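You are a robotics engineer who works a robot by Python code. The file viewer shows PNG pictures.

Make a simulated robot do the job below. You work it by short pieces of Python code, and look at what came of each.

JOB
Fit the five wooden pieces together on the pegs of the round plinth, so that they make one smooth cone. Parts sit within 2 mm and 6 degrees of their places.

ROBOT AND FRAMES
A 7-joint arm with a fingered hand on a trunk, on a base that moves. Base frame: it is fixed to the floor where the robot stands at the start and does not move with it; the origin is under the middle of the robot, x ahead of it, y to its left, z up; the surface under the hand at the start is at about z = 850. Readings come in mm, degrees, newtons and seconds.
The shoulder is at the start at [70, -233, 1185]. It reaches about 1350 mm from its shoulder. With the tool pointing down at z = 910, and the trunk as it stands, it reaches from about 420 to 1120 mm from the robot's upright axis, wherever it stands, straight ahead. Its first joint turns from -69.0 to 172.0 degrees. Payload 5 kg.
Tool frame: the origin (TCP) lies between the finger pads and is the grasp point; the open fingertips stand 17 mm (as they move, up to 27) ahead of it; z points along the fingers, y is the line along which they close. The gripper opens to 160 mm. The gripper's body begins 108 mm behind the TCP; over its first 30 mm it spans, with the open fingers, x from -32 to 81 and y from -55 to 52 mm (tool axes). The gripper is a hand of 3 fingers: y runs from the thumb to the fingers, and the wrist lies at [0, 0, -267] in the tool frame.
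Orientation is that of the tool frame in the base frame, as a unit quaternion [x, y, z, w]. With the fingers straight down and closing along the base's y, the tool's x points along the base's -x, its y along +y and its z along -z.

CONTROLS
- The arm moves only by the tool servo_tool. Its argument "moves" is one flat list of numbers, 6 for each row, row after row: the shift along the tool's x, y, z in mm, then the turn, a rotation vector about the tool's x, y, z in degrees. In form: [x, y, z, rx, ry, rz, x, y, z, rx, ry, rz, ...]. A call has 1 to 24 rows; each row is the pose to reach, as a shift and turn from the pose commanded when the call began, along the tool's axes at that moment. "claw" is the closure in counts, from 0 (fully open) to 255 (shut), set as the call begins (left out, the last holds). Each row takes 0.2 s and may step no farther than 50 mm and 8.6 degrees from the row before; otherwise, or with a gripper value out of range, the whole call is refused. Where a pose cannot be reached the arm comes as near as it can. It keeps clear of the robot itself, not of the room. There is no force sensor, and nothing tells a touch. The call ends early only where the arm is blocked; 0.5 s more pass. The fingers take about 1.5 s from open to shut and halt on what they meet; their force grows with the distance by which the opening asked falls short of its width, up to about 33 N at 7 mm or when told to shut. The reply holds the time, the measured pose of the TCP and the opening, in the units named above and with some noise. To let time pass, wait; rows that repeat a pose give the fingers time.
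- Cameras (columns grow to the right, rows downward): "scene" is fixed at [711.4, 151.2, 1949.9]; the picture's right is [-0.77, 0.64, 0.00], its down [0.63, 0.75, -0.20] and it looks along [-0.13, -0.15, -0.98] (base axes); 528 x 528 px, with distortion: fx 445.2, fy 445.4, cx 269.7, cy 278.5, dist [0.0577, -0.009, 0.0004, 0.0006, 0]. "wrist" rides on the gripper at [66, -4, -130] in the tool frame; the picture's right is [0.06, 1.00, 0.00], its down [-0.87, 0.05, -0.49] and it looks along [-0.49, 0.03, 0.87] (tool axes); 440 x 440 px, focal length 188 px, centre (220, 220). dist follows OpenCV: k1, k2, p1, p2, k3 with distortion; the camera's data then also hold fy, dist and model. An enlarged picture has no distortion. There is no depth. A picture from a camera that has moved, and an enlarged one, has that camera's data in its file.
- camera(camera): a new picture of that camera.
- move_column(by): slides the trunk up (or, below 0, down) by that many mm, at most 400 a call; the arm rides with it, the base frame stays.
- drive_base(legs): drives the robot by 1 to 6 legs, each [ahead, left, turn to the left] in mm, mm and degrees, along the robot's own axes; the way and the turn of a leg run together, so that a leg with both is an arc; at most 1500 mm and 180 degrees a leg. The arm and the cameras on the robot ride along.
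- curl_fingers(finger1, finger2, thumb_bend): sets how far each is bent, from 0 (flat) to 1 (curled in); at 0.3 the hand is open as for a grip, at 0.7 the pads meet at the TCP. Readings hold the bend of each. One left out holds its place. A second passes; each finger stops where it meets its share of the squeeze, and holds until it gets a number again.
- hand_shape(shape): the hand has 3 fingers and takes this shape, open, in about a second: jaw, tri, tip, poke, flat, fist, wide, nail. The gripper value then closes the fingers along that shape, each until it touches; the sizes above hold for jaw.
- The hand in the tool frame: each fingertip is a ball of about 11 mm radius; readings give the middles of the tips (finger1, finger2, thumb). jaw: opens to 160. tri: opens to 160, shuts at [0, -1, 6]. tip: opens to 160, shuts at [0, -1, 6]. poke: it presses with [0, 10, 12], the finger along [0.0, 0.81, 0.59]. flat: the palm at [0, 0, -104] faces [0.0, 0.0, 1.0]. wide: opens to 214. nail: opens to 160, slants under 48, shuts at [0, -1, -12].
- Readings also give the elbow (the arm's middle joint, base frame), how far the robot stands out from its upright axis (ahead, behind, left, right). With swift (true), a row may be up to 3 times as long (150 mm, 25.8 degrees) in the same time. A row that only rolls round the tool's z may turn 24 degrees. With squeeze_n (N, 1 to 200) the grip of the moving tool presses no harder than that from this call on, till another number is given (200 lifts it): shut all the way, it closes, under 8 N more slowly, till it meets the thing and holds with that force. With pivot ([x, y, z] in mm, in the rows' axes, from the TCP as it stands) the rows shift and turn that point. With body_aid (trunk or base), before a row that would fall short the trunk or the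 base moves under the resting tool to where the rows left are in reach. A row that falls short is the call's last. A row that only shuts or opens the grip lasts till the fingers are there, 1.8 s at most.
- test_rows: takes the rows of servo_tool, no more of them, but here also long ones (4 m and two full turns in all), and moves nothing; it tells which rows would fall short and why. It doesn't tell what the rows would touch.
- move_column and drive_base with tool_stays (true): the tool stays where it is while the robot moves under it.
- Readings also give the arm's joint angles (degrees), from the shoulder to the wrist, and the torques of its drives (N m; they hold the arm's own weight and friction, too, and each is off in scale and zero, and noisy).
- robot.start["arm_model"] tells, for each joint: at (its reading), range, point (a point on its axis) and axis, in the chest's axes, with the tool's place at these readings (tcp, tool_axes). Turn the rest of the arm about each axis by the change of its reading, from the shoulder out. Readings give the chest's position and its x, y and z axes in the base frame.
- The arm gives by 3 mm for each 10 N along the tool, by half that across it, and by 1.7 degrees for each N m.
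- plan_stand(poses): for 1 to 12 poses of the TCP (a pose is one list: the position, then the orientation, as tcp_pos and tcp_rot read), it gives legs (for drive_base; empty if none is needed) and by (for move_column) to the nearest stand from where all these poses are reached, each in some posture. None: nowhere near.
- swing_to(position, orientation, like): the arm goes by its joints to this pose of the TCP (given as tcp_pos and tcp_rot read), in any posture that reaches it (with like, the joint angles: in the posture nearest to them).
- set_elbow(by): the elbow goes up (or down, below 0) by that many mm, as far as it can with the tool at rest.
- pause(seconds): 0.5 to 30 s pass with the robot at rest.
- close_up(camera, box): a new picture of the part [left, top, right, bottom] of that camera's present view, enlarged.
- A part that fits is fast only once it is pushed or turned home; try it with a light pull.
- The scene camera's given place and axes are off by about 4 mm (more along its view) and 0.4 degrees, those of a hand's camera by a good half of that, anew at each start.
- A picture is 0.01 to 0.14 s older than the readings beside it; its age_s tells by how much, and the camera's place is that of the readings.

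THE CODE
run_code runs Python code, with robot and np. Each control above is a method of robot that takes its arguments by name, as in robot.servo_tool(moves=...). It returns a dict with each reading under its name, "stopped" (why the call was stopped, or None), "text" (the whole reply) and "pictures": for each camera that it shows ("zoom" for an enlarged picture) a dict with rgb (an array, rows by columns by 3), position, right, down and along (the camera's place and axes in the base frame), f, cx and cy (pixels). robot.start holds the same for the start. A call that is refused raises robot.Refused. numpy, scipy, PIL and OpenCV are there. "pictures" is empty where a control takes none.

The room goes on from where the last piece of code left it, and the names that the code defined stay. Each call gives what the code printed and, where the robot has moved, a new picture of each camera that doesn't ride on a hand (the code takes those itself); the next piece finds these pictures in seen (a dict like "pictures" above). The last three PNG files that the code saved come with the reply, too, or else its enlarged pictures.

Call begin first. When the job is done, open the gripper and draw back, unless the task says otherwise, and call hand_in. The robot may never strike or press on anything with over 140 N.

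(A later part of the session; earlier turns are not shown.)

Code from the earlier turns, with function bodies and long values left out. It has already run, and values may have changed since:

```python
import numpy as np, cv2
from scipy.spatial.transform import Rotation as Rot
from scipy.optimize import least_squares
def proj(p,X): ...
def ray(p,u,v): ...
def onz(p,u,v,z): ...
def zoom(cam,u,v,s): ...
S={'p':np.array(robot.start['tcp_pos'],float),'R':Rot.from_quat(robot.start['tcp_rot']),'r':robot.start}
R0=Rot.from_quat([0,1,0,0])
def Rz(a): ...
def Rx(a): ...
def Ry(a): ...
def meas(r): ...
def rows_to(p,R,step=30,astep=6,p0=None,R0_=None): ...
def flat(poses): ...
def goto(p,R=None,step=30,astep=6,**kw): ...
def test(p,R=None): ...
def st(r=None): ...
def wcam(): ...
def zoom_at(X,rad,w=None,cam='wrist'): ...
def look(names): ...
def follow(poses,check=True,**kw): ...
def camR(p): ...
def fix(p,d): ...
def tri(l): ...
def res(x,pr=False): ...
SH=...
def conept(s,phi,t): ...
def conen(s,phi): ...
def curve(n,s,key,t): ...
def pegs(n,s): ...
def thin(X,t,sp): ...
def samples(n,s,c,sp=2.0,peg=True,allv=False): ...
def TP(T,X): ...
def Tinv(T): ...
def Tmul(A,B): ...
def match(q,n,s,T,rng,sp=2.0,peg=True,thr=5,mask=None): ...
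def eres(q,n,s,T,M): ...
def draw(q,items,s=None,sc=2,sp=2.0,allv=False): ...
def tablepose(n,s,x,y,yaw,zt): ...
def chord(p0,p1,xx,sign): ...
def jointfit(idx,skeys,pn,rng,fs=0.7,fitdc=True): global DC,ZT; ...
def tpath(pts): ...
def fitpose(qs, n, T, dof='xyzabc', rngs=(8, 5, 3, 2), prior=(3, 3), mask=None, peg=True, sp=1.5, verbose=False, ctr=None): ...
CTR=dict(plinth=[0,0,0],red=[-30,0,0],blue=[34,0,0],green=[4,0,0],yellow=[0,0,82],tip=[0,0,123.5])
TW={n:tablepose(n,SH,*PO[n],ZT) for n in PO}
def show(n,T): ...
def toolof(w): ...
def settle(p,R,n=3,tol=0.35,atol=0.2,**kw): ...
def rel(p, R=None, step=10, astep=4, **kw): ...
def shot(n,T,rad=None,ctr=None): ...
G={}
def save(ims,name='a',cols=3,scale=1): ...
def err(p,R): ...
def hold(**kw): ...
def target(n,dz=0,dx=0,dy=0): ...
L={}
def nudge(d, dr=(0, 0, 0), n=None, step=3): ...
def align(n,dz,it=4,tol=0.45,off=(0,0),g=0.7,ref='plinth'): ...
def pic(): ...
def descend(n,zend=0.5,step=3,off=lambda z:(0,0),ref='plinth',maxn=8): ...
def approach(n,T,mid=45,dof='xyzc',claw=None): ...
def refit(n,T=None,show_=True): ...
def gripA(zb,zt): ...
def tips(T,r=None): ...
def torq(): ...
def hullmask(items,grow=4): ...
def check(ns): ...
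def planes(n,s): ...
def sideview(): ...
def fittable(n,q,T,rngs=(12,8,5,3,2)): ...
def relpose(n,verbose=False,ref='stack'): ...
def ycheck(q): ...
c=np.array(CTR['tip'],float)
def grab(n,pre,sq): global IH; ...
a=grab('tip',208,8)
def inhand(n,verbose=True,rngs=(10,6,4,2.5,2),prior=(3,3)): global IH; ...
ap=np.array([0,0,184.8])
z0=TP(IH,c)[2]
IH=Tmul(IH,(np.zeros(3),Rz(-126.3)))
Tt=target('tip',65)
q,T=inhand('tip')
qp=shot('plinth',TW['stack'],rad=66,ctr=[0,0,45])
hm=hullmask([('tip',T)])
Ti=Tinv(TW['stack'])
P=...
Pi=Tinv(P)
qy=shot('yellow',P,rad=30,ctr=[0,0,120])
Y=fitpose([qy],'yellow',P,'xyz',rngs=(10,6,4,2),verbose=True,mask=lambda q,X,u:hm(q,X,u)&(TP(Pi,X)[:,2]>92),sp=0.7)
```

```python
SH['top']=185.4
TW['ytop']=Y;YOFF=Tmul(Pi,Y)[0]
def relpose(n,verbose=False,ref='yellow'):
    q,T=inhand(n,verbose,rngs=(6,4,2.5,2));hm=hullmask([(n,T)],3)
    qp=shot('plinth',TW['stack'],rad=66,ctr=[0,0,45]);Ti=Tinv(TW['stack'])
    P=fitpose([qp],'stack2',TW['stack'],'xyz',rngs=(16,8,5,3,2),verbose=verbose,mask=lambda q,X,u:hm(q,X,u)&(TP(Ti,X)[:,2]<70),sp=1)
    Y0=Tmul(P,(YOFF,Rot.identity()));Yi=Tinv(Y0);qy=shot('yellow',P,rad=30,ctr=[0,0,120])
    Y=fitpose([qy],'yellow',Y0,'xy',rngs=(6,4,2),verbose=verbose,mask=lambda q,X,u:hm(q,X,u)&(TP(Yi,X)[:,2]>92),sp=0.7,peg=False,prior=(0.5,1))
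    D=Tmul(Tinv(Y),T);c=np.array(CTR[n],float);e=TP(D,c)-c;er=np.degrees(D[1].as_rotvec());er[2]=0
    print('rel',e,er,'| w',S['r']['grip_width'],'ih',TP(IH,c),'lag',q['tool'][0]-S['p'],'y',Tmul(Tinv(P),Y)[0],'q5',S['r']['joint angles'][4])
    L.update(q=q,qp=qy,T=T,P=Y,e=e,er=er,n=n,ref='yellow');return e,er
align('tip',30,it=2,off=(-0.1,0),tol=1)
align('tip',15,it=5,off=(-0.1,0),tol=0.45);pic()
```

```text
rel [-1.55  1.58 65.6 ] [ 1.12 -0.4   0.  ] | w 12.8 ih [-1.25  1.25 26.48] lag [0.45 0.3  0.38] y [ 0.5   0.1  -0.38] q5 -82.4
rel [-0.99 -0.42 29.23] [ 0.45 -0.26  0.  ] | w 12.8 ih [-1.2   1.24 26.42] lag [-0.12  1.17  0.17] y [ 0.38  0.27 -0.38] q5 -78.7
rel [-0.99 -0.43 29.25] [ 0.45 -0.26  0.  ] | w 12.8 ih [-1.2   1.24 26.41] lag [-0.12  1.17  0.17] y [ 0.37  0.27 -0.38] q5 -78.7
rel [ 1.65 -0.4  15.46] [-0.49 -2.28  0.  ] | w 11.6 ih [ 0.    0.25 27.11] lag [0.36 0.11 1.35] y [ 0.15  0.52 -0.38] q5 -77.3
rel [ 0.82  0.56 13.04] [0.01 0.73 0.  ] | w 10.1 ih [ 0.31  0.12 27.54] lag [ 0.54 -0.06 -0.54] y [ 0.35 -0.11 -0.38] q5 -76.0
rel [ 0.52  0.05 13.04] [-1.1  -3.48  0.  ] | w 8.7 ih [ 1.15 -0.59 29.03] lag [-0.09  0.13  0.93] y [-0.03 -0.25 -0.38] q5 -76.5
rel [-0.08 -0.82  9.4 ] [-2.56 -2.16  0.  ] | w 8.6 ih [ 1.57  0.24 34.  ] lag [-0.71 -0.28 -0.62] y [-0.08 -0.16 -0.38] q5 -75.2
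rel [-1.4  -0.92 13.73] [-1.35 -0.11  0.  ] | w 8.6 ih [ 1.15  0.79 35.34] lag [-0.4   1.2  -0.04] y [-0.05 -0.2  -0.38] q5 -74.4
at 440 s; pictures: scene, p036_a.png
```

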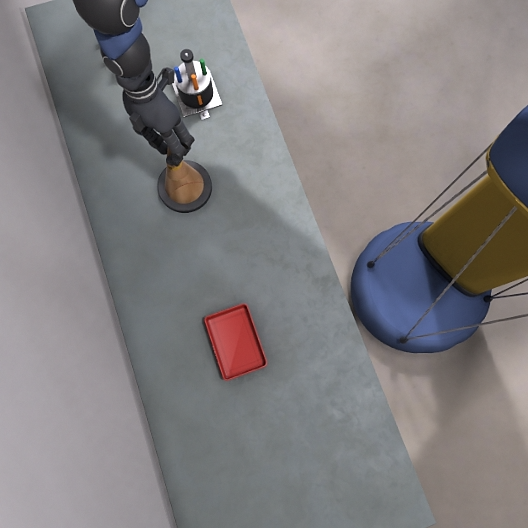

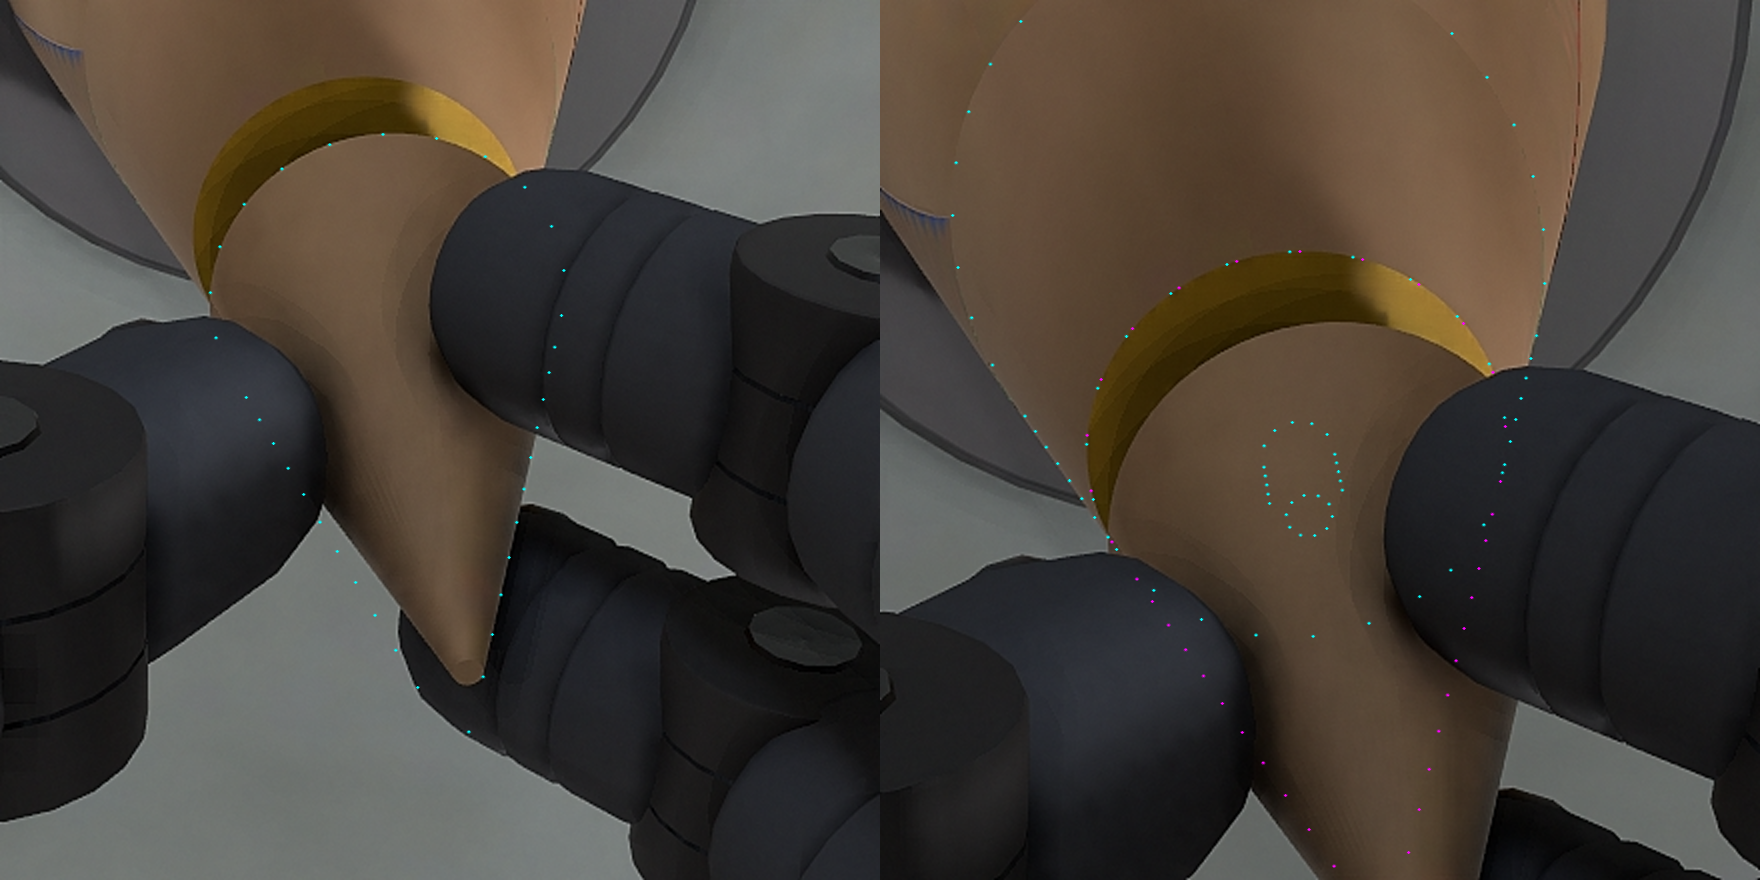

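```python
print(S['r']['fingertips'],S['r']['joint torques'])
q=L['q'];Tl=L['T']
def tipfit(q,apx,base,sil=[]):
    def mk(x): 
        Rr=Rot.from_rotvec(np.radians([x[3],x[4],0]))*Tl[1];return (TP(Tl,c)+x[:3]-Rr.apply(c),Rr)
    t=np.linspace(0,2*np.pi,2000)
    def f(x):
        T=mk(x);B=proj(q,TP(T,curve('tip',SH,('pc',0),t)));o=list(proj(q,TP(T,np.array([0,0,SH['top']])))[0]-apx)
        o+=[np.linalg.norm(B-b,axis=1).min() for b in base]
        return o
    s=least_squares(f,np.zeros(5),diff_step=None,x_scale=1,method='trf');print(s.x,s.fun);return mk(s.x)
T=tipfit(q,np.array([467,672])/2,np.array([[211,300],[222,246],[246,204],[283,168],[329,144],[383,133],[436,138],[485,156]])/2)
T=fitpose([q],'tip',T,'xyzab',rngs=(8,5,3,2),sp=0.5,verbose=True,prior=(6,6))
D=Tmul(Tinv(L['P']),T);print(TP(D,c)-c,np.degrees(D[1].as_rotvec()))
IH=Tmul(Tinv(q['tool']),T);print(TP(IH,c),TP(IH,ap));print(TP(Tinv(IH),np.array(S['r']['fingertips'])))
zs=zoom('scene',175,160,88)
save([draw(q,[('tip',T)],sp=2),cv2.resize(zs['rgb'],(880,880))])
```

```text
[[15.6, 14.8, 5.9], [-14.7, 13.5, 6.2], [-0.1, -15.8, 2.7]] [25.09, -10.03, 13.8, 2.23, 0.13, -0.07, 0.02]
[ 0.66  0.38 -0.89  1.29 -4.21] [0.   0.01 0.24 0.09 0.17 0.03 0.09 0.1  0.3  0.33]
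tip d [-0.13 -0.22  0.76 -0.   -0.35  0.  ] med 0.1 n 246 inl 0.9 sig [0.08 0.06 0.25 0.09 0.13]
[-1.7  -0.46 13.59] [2.66 2.41 0.06]
[ 0.61  0.74 35.52] [ -1.49   7.03 -25.42]
[[  0.82 -19.4  153.88]
 [-16.29   5.64 154.48]
 [ 16.1   11.57 154.45]]
at 440 s; pictures: p037_a.png
```

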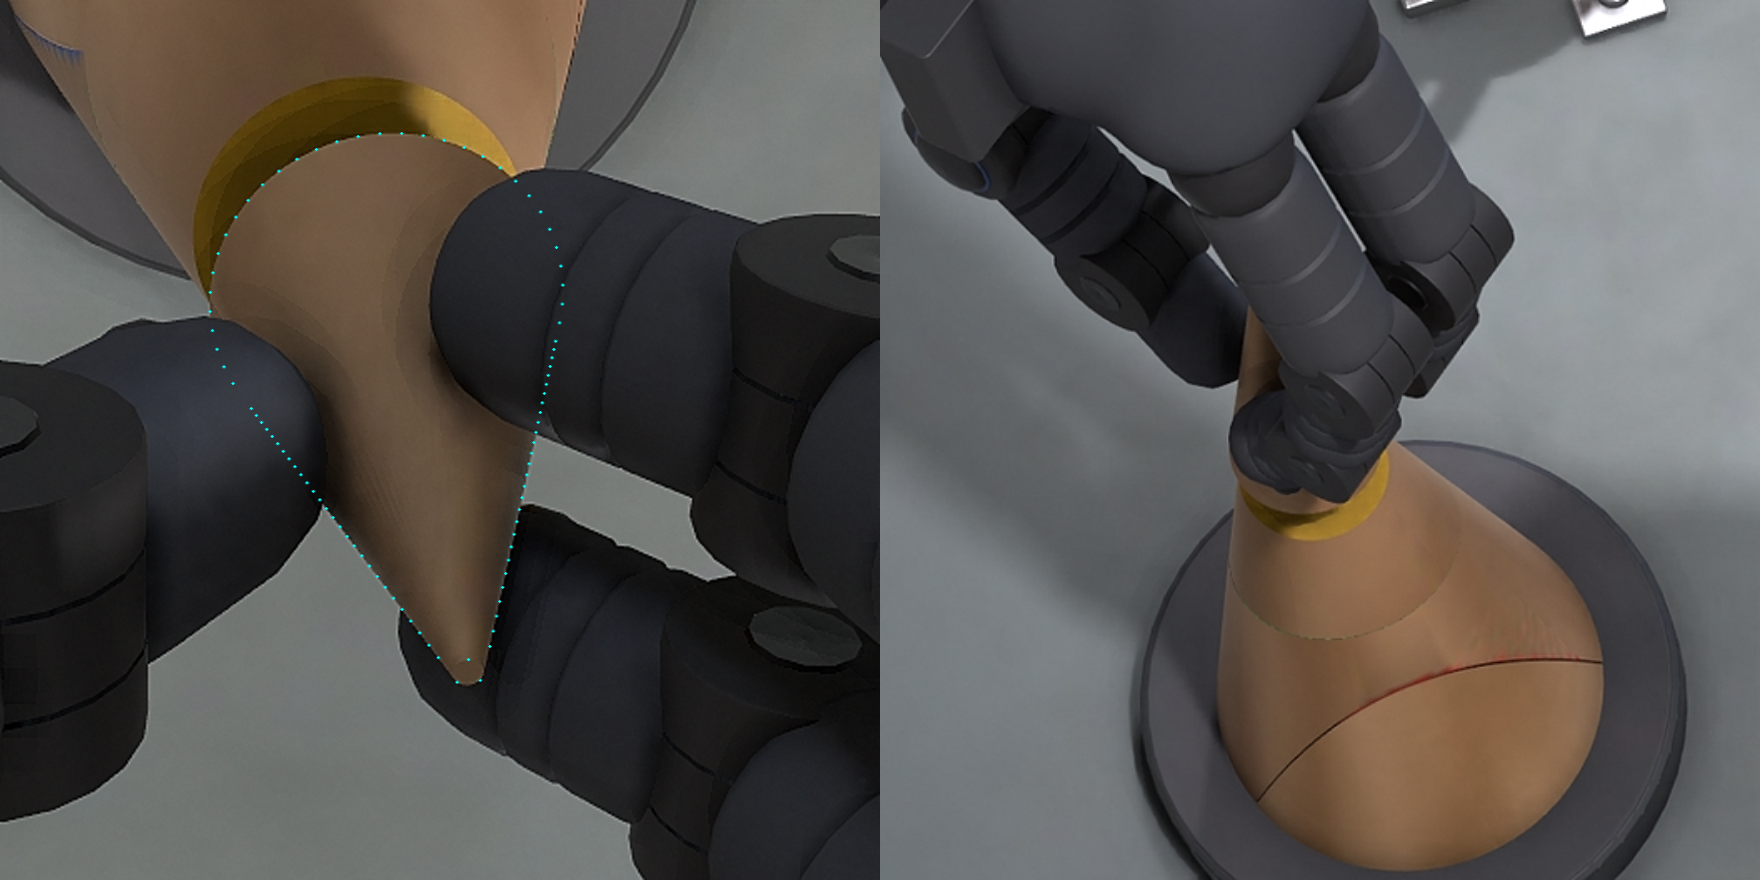

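```python
e=TP(D,c)-c;er=np.degrees(D[1].as_rotvec());er[2]=0
def nudge2(d,dr=(0,0,0),step=3):
    Rp=L['P'][1];cc=TP(Tmul((S['p'],S['R']),IH),c)
    Rr=Rot.from_rotvec(np.radians(Rp.apply(np.array(dr,float))));p=cc+Rr.apply(S['p']-cc)+Rp.apply(np.array(d,float))
    goto(p,Rr*S['R'],step=step,astep=2)
_inhand=inhand
def inhand(n,verbose=True,rngs=None,prior=(6,6)): return _inhand(n,verbose,rngs=(18,12,8,5,3,2),prior=prior)
nudge2([-0.85*e[0],-0.85*e[1],-1.0],-0.5*er)
e,er=relpose('tip',True)
if np.hypot(*e[:2])>1.1 and e[2]>10.5:
    nudge2([-0.7*e[0],-0.7*e[1],-0.5],-0.3*er);e,er=relpose('tip',True)
if np.hypot(*e[:2])<1.3:
    nudge2([-0.5*e[0],-0.5*e[1],-5],-0.4*er,step=2.5);e,er=relpose('tip',True)
pic()
```

```text
tip d [-0.01  0.02 -0.03  0.03  0.03  0.  ] med 0.09 n 244 inl 0.92 sig [0.08 0.06 0.25 0.09 0.12]
stack2 d [-1.81 -0.72 -0.15  0.    0.    0.  ] med 0.21 n 318 inl 0.93 sig [0.04 0.03 0.13]
yellow d [-0.17  0.52  0.    0.    0.    0.  ] med 0.24 n 96 inl 0.84 sig [0.03 0.03]
rel [-0.69  0.35 12.04] [1.42 1.33 0.  ] | w 8.6 ih [ 0.61  0.75 35.55] lag [-0.15  0.66 -1.13] y [ 0.06 -0.22 -0.38] q5 -75.4
tip d [-0.02 -0.01  0.07  0.03 -0.03  0.  ] med 0.1 n 242 inl 0.9 sig [0.07 0.06 0.26 0.09 0.13]
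stack2 d [-2.35 -0.99 -0.02  0.    0.    0.  ] med 0.22 n 318 inl 0.93 sig [0.04 0.03 0.13]
yellow d [-0.16  0.56  0.    0.    0.    0.  ] med 0.24 n 84 inl 0.82 sig [0.03 0.03]
rel [-0.25  0.33  7.71] [0.8  1.14 0.  ] | w 8.6 ih [ 0.63  0.76 35.49] lag [-0.55  0.1  -0.43] y [ 0.02 -0.21 -0.38] q5 -75.4
at 441 s; pictures: scene, p038_a.png
```

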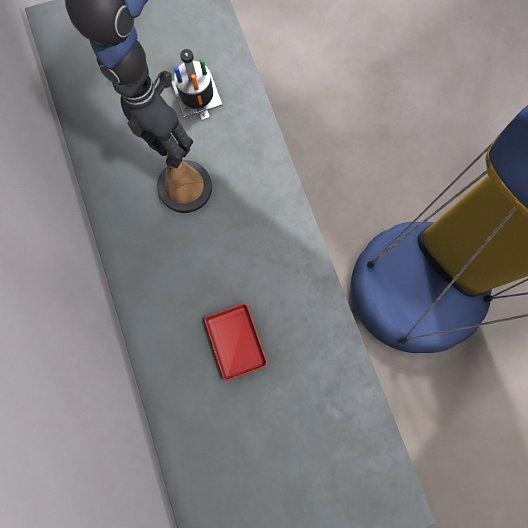

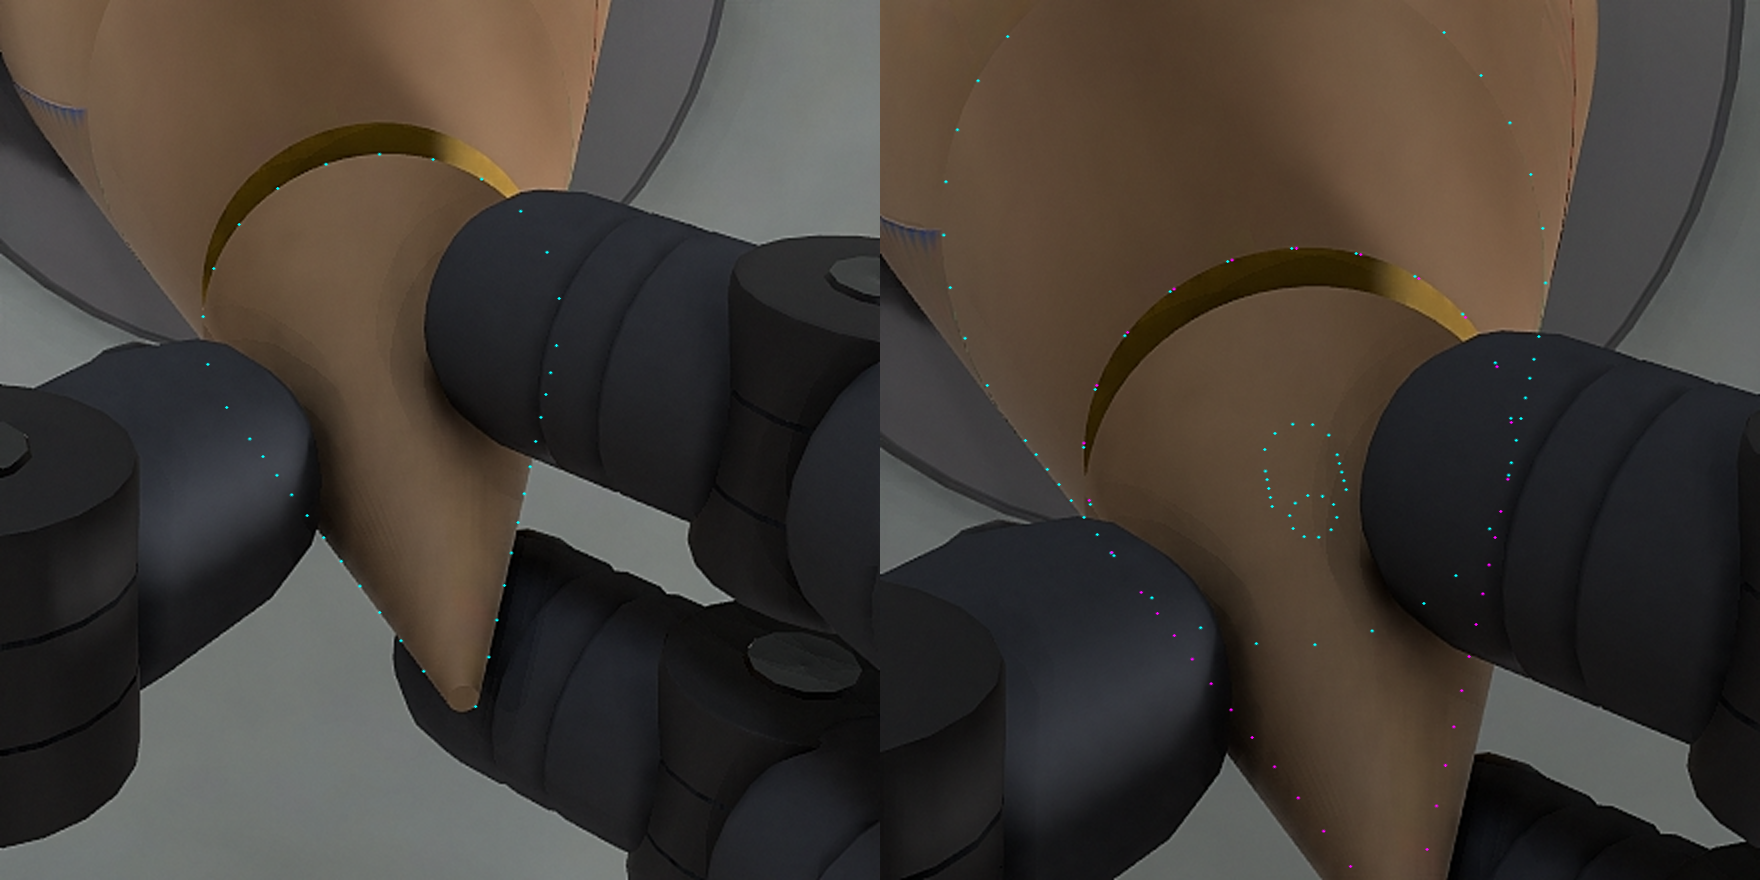

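```python
def inhand(n,verbose=True,rngs=None,prior=(3,3)): return _inhand(n,verbose,rngs=(5,3,2),prior=prior)
descend('tip',off=lambda z:(0,0),step=2.5,maxn=4);pic()
```

```text
rel [-0.19 -0.23  5.15] [1.53 1.08 0.  ] | w 8.5 ih [-0.02  0.59 35.64] lag [-0.58  0.46 -0.93] y [ 0.19 -0.19 -0.38] q5 -75.6
rel [-0.48  0.39  2.37] [0.7  1.05 0.  ] | w 8.5 ih [ 0.13  0.99 35.64] lag [-0.59  0.57 -1.19] y [ 0.1  -0.28 -0.38] q5 -75.6
rel [-0.32 -0.43  0.37] [0.34 0.68 0.  ] | w 8.5 ih [ 0.08  1.05 35.74] lag [-1.25  0.38 -0.02] y [ 0.3  -0.08 -0.38] q5 -75.7
at 444 s; pictures: scene, p039_a.png
```

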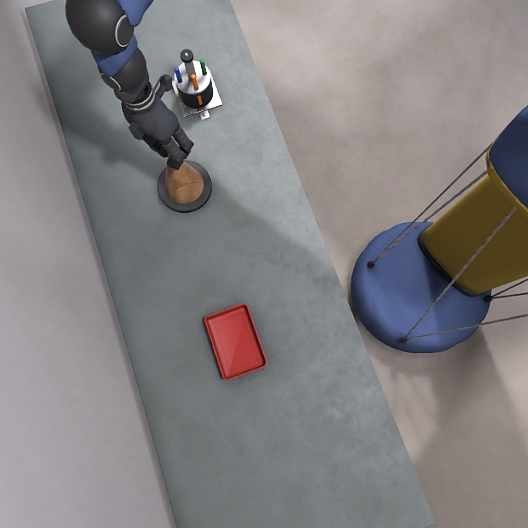

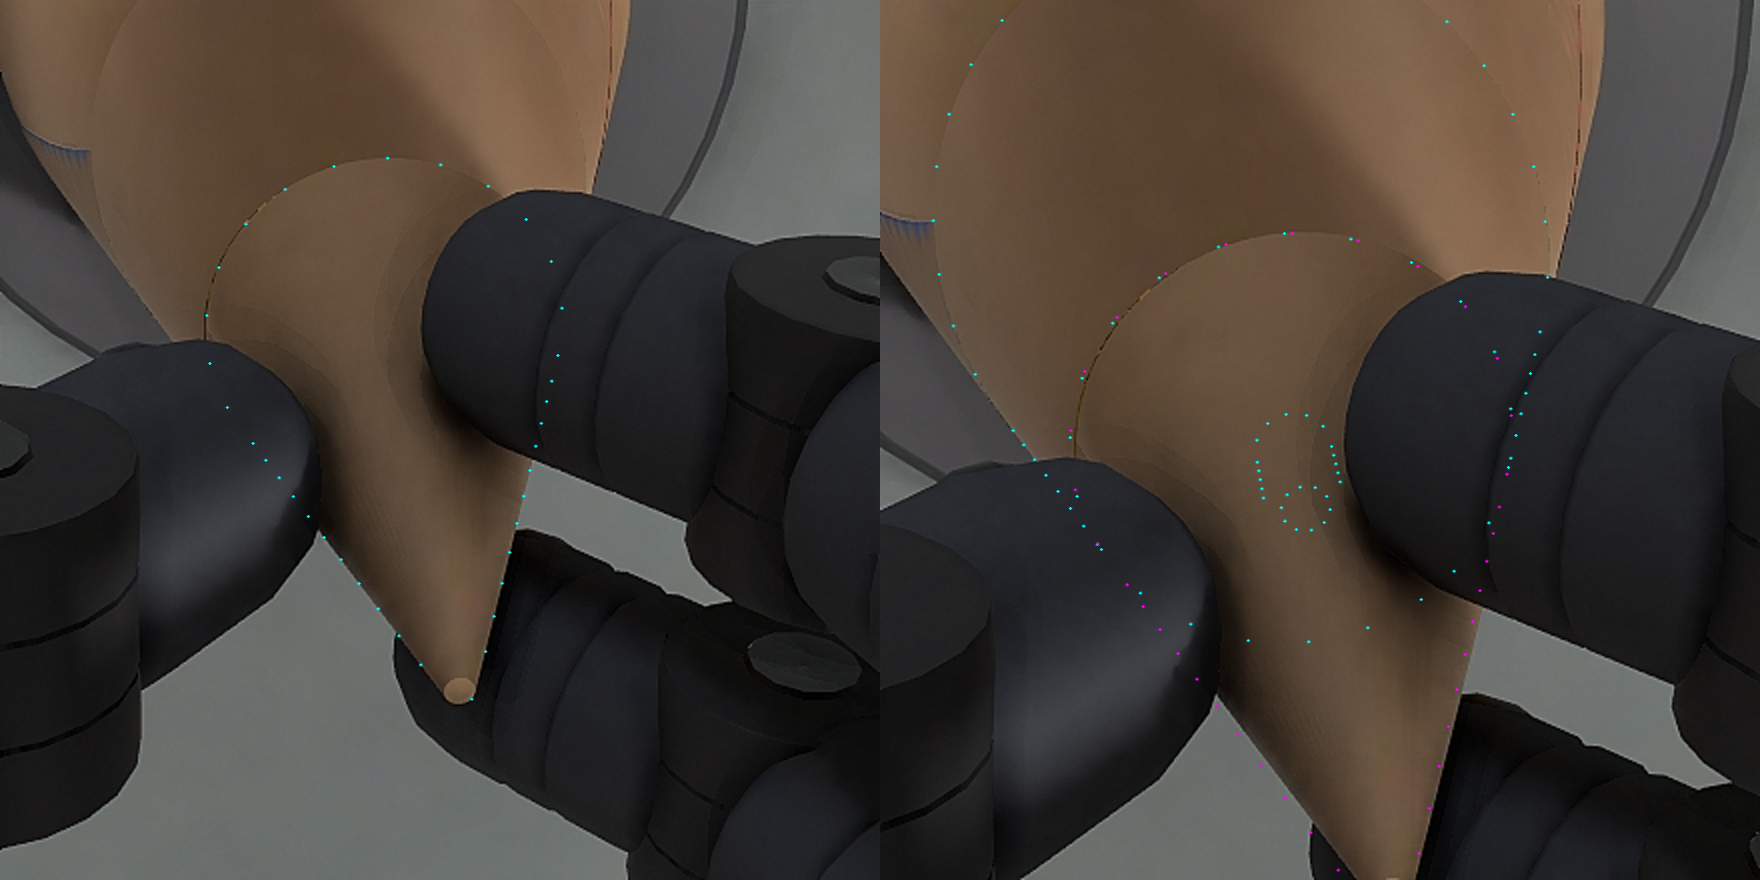

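```python
nudge([0.1,0.2,-0.8]);relpose('tip')
r=hold(claw=205);r=hold(claw=140);print(r['grip_width'])
print(S['p'],np.degrees(S['R'].apply([0,0,1])[:2]))
goto(S['p']+[0,0,62],step=6);robot.pause(seconds=0.5);st()
q=shot('plinth',TW['plinth'],rad=75,ctr=[0,0,90])
save([q,wcam()],scale=2)
```

```text
rel [-0.58  0.17 -0.39] [0.33 0.7  0.  ] | w 8.5 ih [ 0.1   1.06 35.74] lag [-0.07  1.27  0.41] y [ 0.13 -0.1  -0.38] q5 -75.6
71.3
[ 574.42 -348.64 1028.27] [-0.73  5.73]
pos [ 574.8 -349.1 1090.9] err [ 0.38 -0.46  0.63] rerr [ 0.13 -0.38  0.04] w 71.5 q [108.3, 83.3, -113.5, 105.6, -82.5, 5.8, 1.1]
at 450 s; pictures: scene, p040_a.png
```

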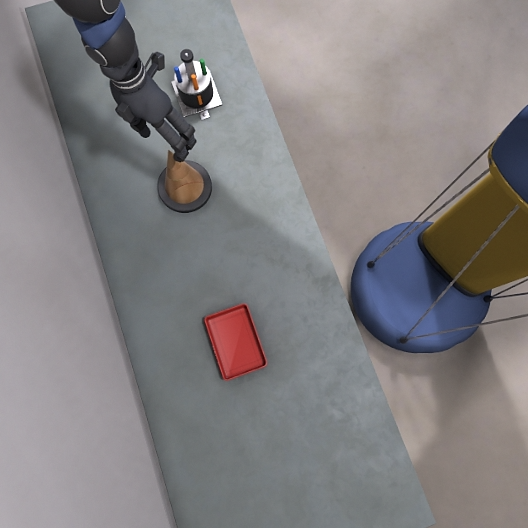

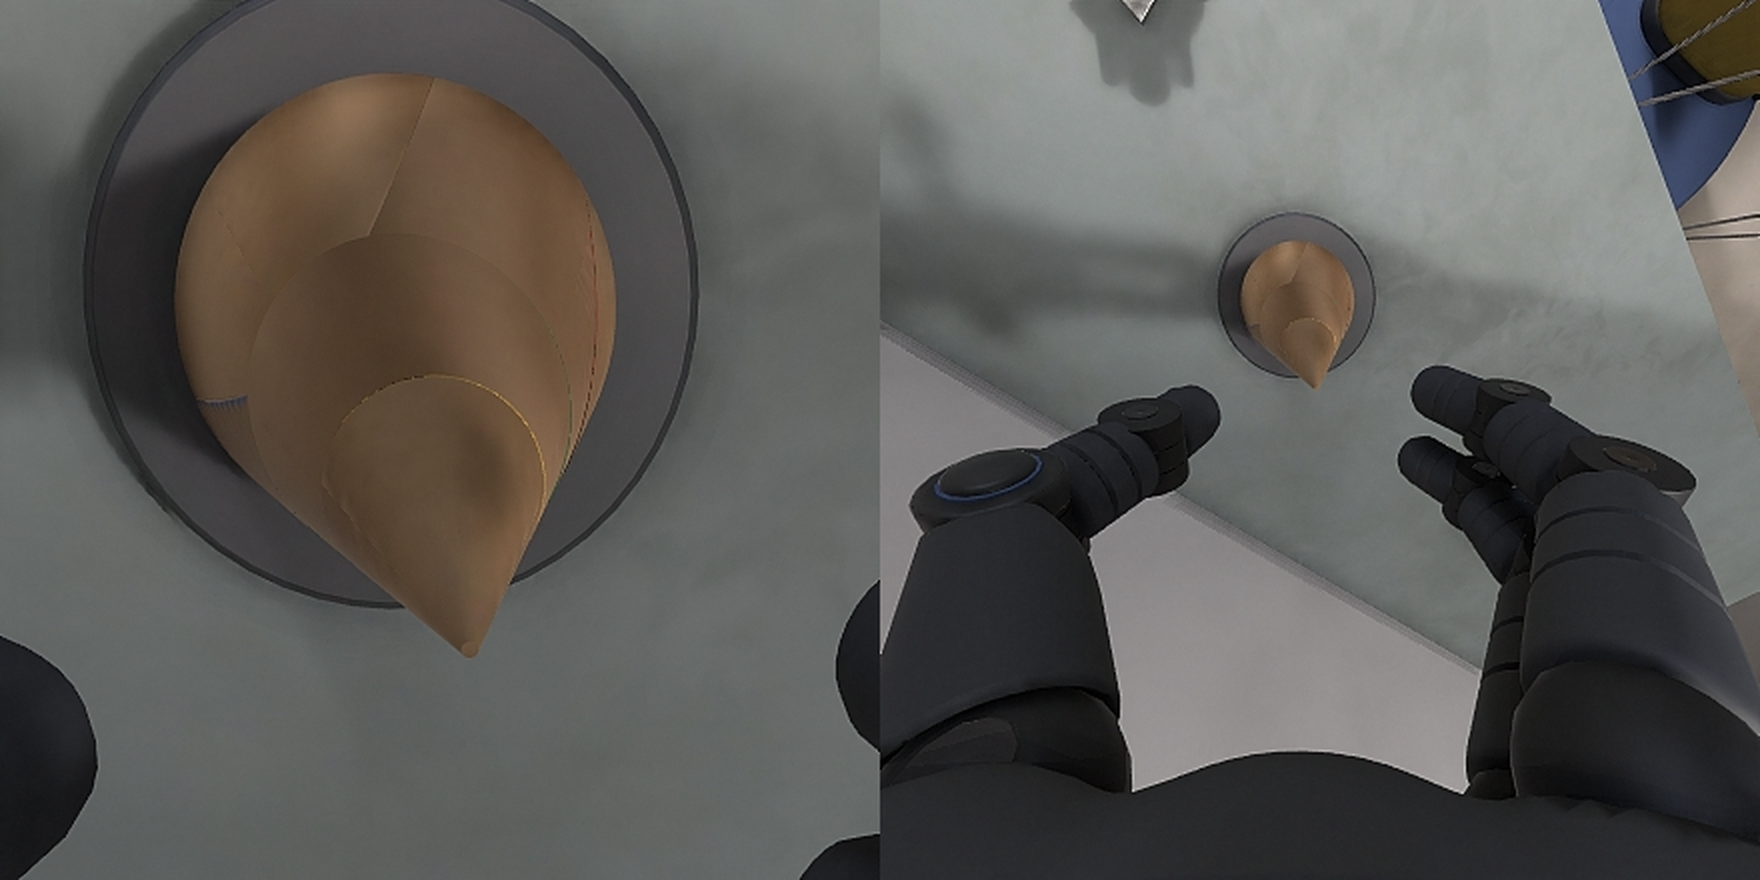

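```python
qtop=q
goto([578,-280,1105],step=12);goto([560,-120,1110],Rz(10)*R0,claw=0)
views=[qtop]
for p,a in (([540,-130,1010],-58),([720,-150,1010],215)):
    if a>100: goto([540,-100,1080]);goto([640,-80,1080],Rz(80)*R0)
    goto([p[0],p[1],1080],Rz(a)*R0);goto(p,step=15);robot.pause(seconds=0.5)
    views.append(shot('plinth',TW['plinth'],rad=105,ctr=[0,0,90]))
ims=[]
for q in views:
    P0=TW['stack'];Ti=Tinv(P0)
    P=fitpose([q],'cone',P0,'xyz',rngs=(16,10,6,3,2),verbose=True,mask=lambda q,X,u:TP(Ti,X)[:,2]<70,sp=1);Pi=Tinv(P)
    Pl=fitpose([q],'plinth',P,'xy',rngs=(4,2),peg=False,mask=hullmask([('cone',P)],6));print('  base vs plinth',Tmul(Tinv(Pl),P)[0])
    for n in('yellow','tip'):
        T=fitpose([q],n,P,'xyz',rngs=(4,2),peg=False,sp=0.7,prior=(1.5,1));print('  ',n,Tmul(Pi,T)[0])
    ims.append(cv2.resize(q['rgb'],None,fx=1.4,fy=1.4,interpolation=cv2.INTER_CUBIC))
save(ims)
```

```text
cone d [-1.5  -1.26  0.05  0.    0.    0.  ] med 0.16 n 342 inl 0.94 sig [0.04 0.04 0.18]
  base vs plinth [ 0.15 -0.54  0.  ]
   yellow [ 0.26 -0.14 -0.  ]
   tip [ 0.01 -0.14 -0.83]
cone d [-0.32  1.65  1.24  0.    0.    0.  ] med 0.14 n 288 inl 0.89 sig [0.07 0.26 0.3 ]
  base vs plinth [-0.12 -0.63  0.  ]
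   yellow [ 0.86 -0.   -0.64]
   tip [ 2.07  0.59 -1.5 ]
cone d [-1.34 -1.83  0.04  0.    0.    0.  ] med 0.12 n 292 inl 0.92 sig [0.18 0.21 0.27]
  base vs plinth [-0.51 -0.01  0.  ]
   yellow [-0.23 -0.34  0.85]
   tip [ 0.28 -0.64  0.64]
at 472 s; pictures: scene, p041_a.png
```

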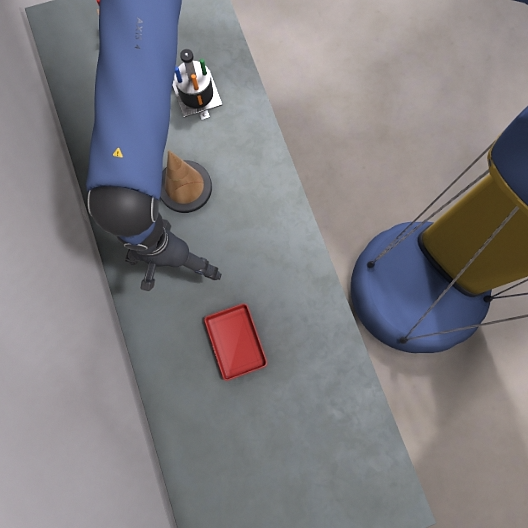

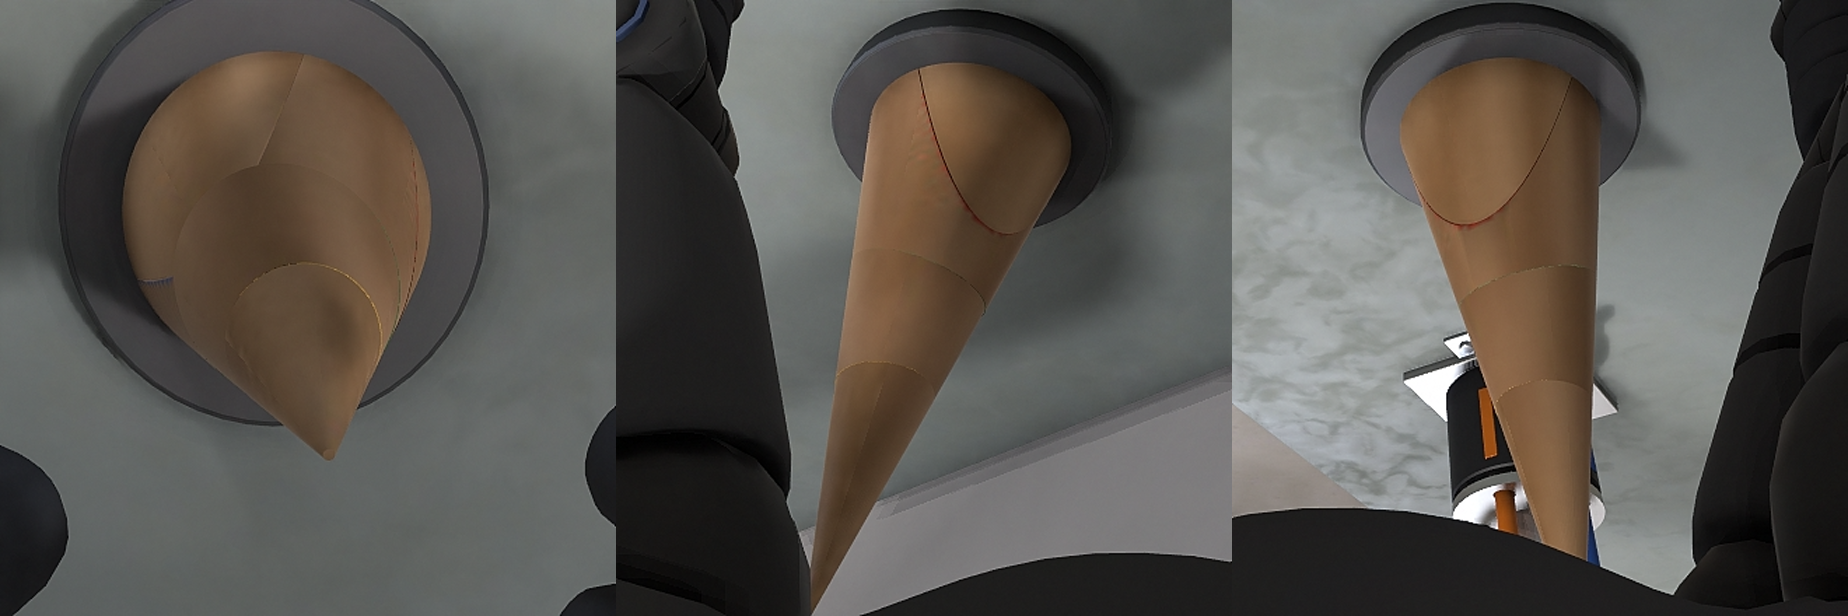

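```python
goto([720,-150,1100],step=15);goto([640,120,1130],Rz(90)*R0);robot.pause(seconds=2);st()
qs=[];I=(np.zeros(3),Rot.identity())
for q in views:
    P0=TW['stack'];P=fitpose([q],'cone',P0,'xyz',rngs=(16,10,6,3,2),sp=1,mask=lambda q,X,u:TP(Tinv(P0),X)[:,2]<70)
    P=fitpose([q],'cone',P,'xyz',rngs=(3,2),sp=1);Pi=Tinv(P)
    k={a:b for a,b in q.items() if isinstance(a,str)};k['position']=TP(Pi,q['position'])
    for a in('right','down','along'): k[a]=Pi[1].apply(q[a])
    qs.append(k)
for n in('yellow','tip'):
    T=fitpose(qs,n,I,'xyzab',rngs=(4,2),peg=False,sp=0.7,verbose=True)
a=robot.start['pictures']['scene']['rgb'];b=robot.camera(camera='scene')['pictures']['scene']['rgb']
zs=zoom('scene',182,178,88)
save([a,b,zs])
```

```text
pos [ 640.   119.3 1131.1] err [ 0.  -0.7  1.1] rerr [0.08 0.24 0.  ] w 159.8 q [110.7, 38.6, -116.1, 121.6, -71.0, 7.0, -9.8]
yellow d [ 0.12 -0.11  0.6  -0.04  0.11  0.  ] med 0.39 n 857 inl 0.81 sig [0.05 0.04 0.04 0.08 0.1 ]
tip d [ 0.22 -0.13  0.68  0.31  0.04  0.  ] med 0.47 n 654 inl 0.71 sig [0.05 0.04 0.05 0.09 0.08]
at 480 s; pictures: scene, p042_a.png
```

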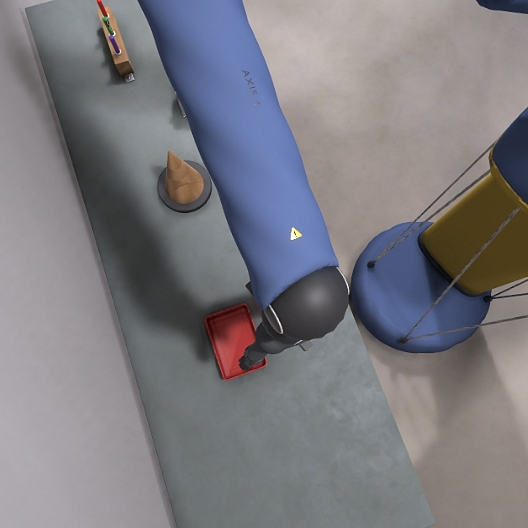

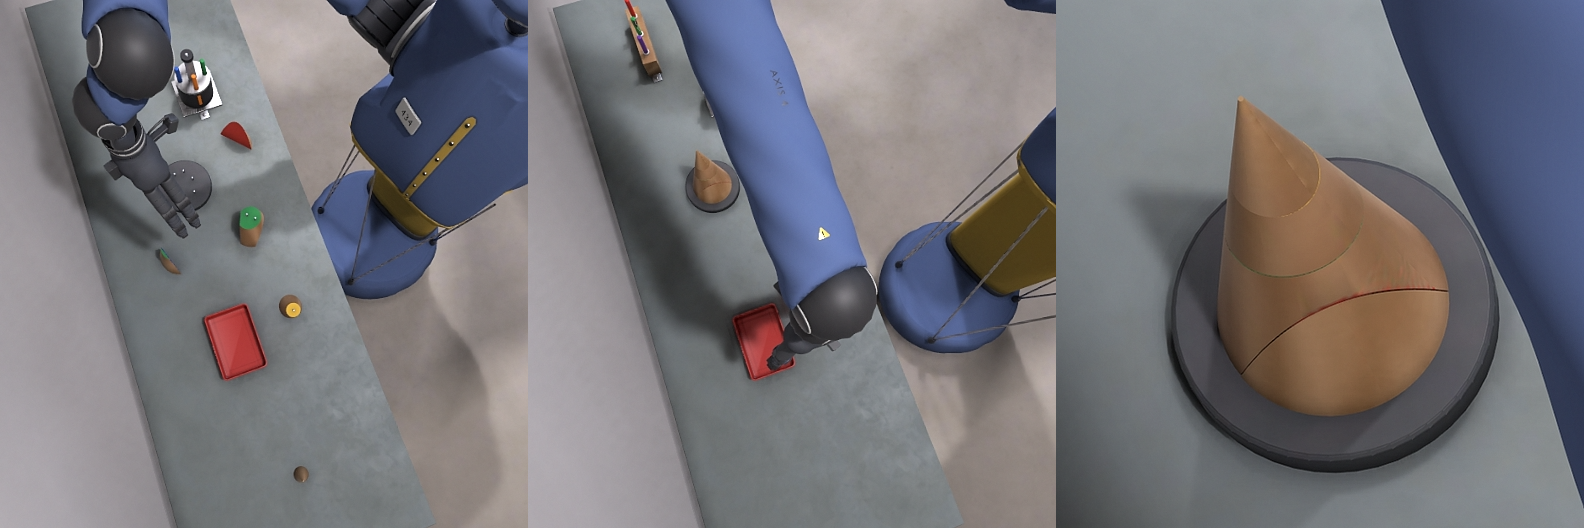

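Request:
hand_in()

```text
Handed in.
```

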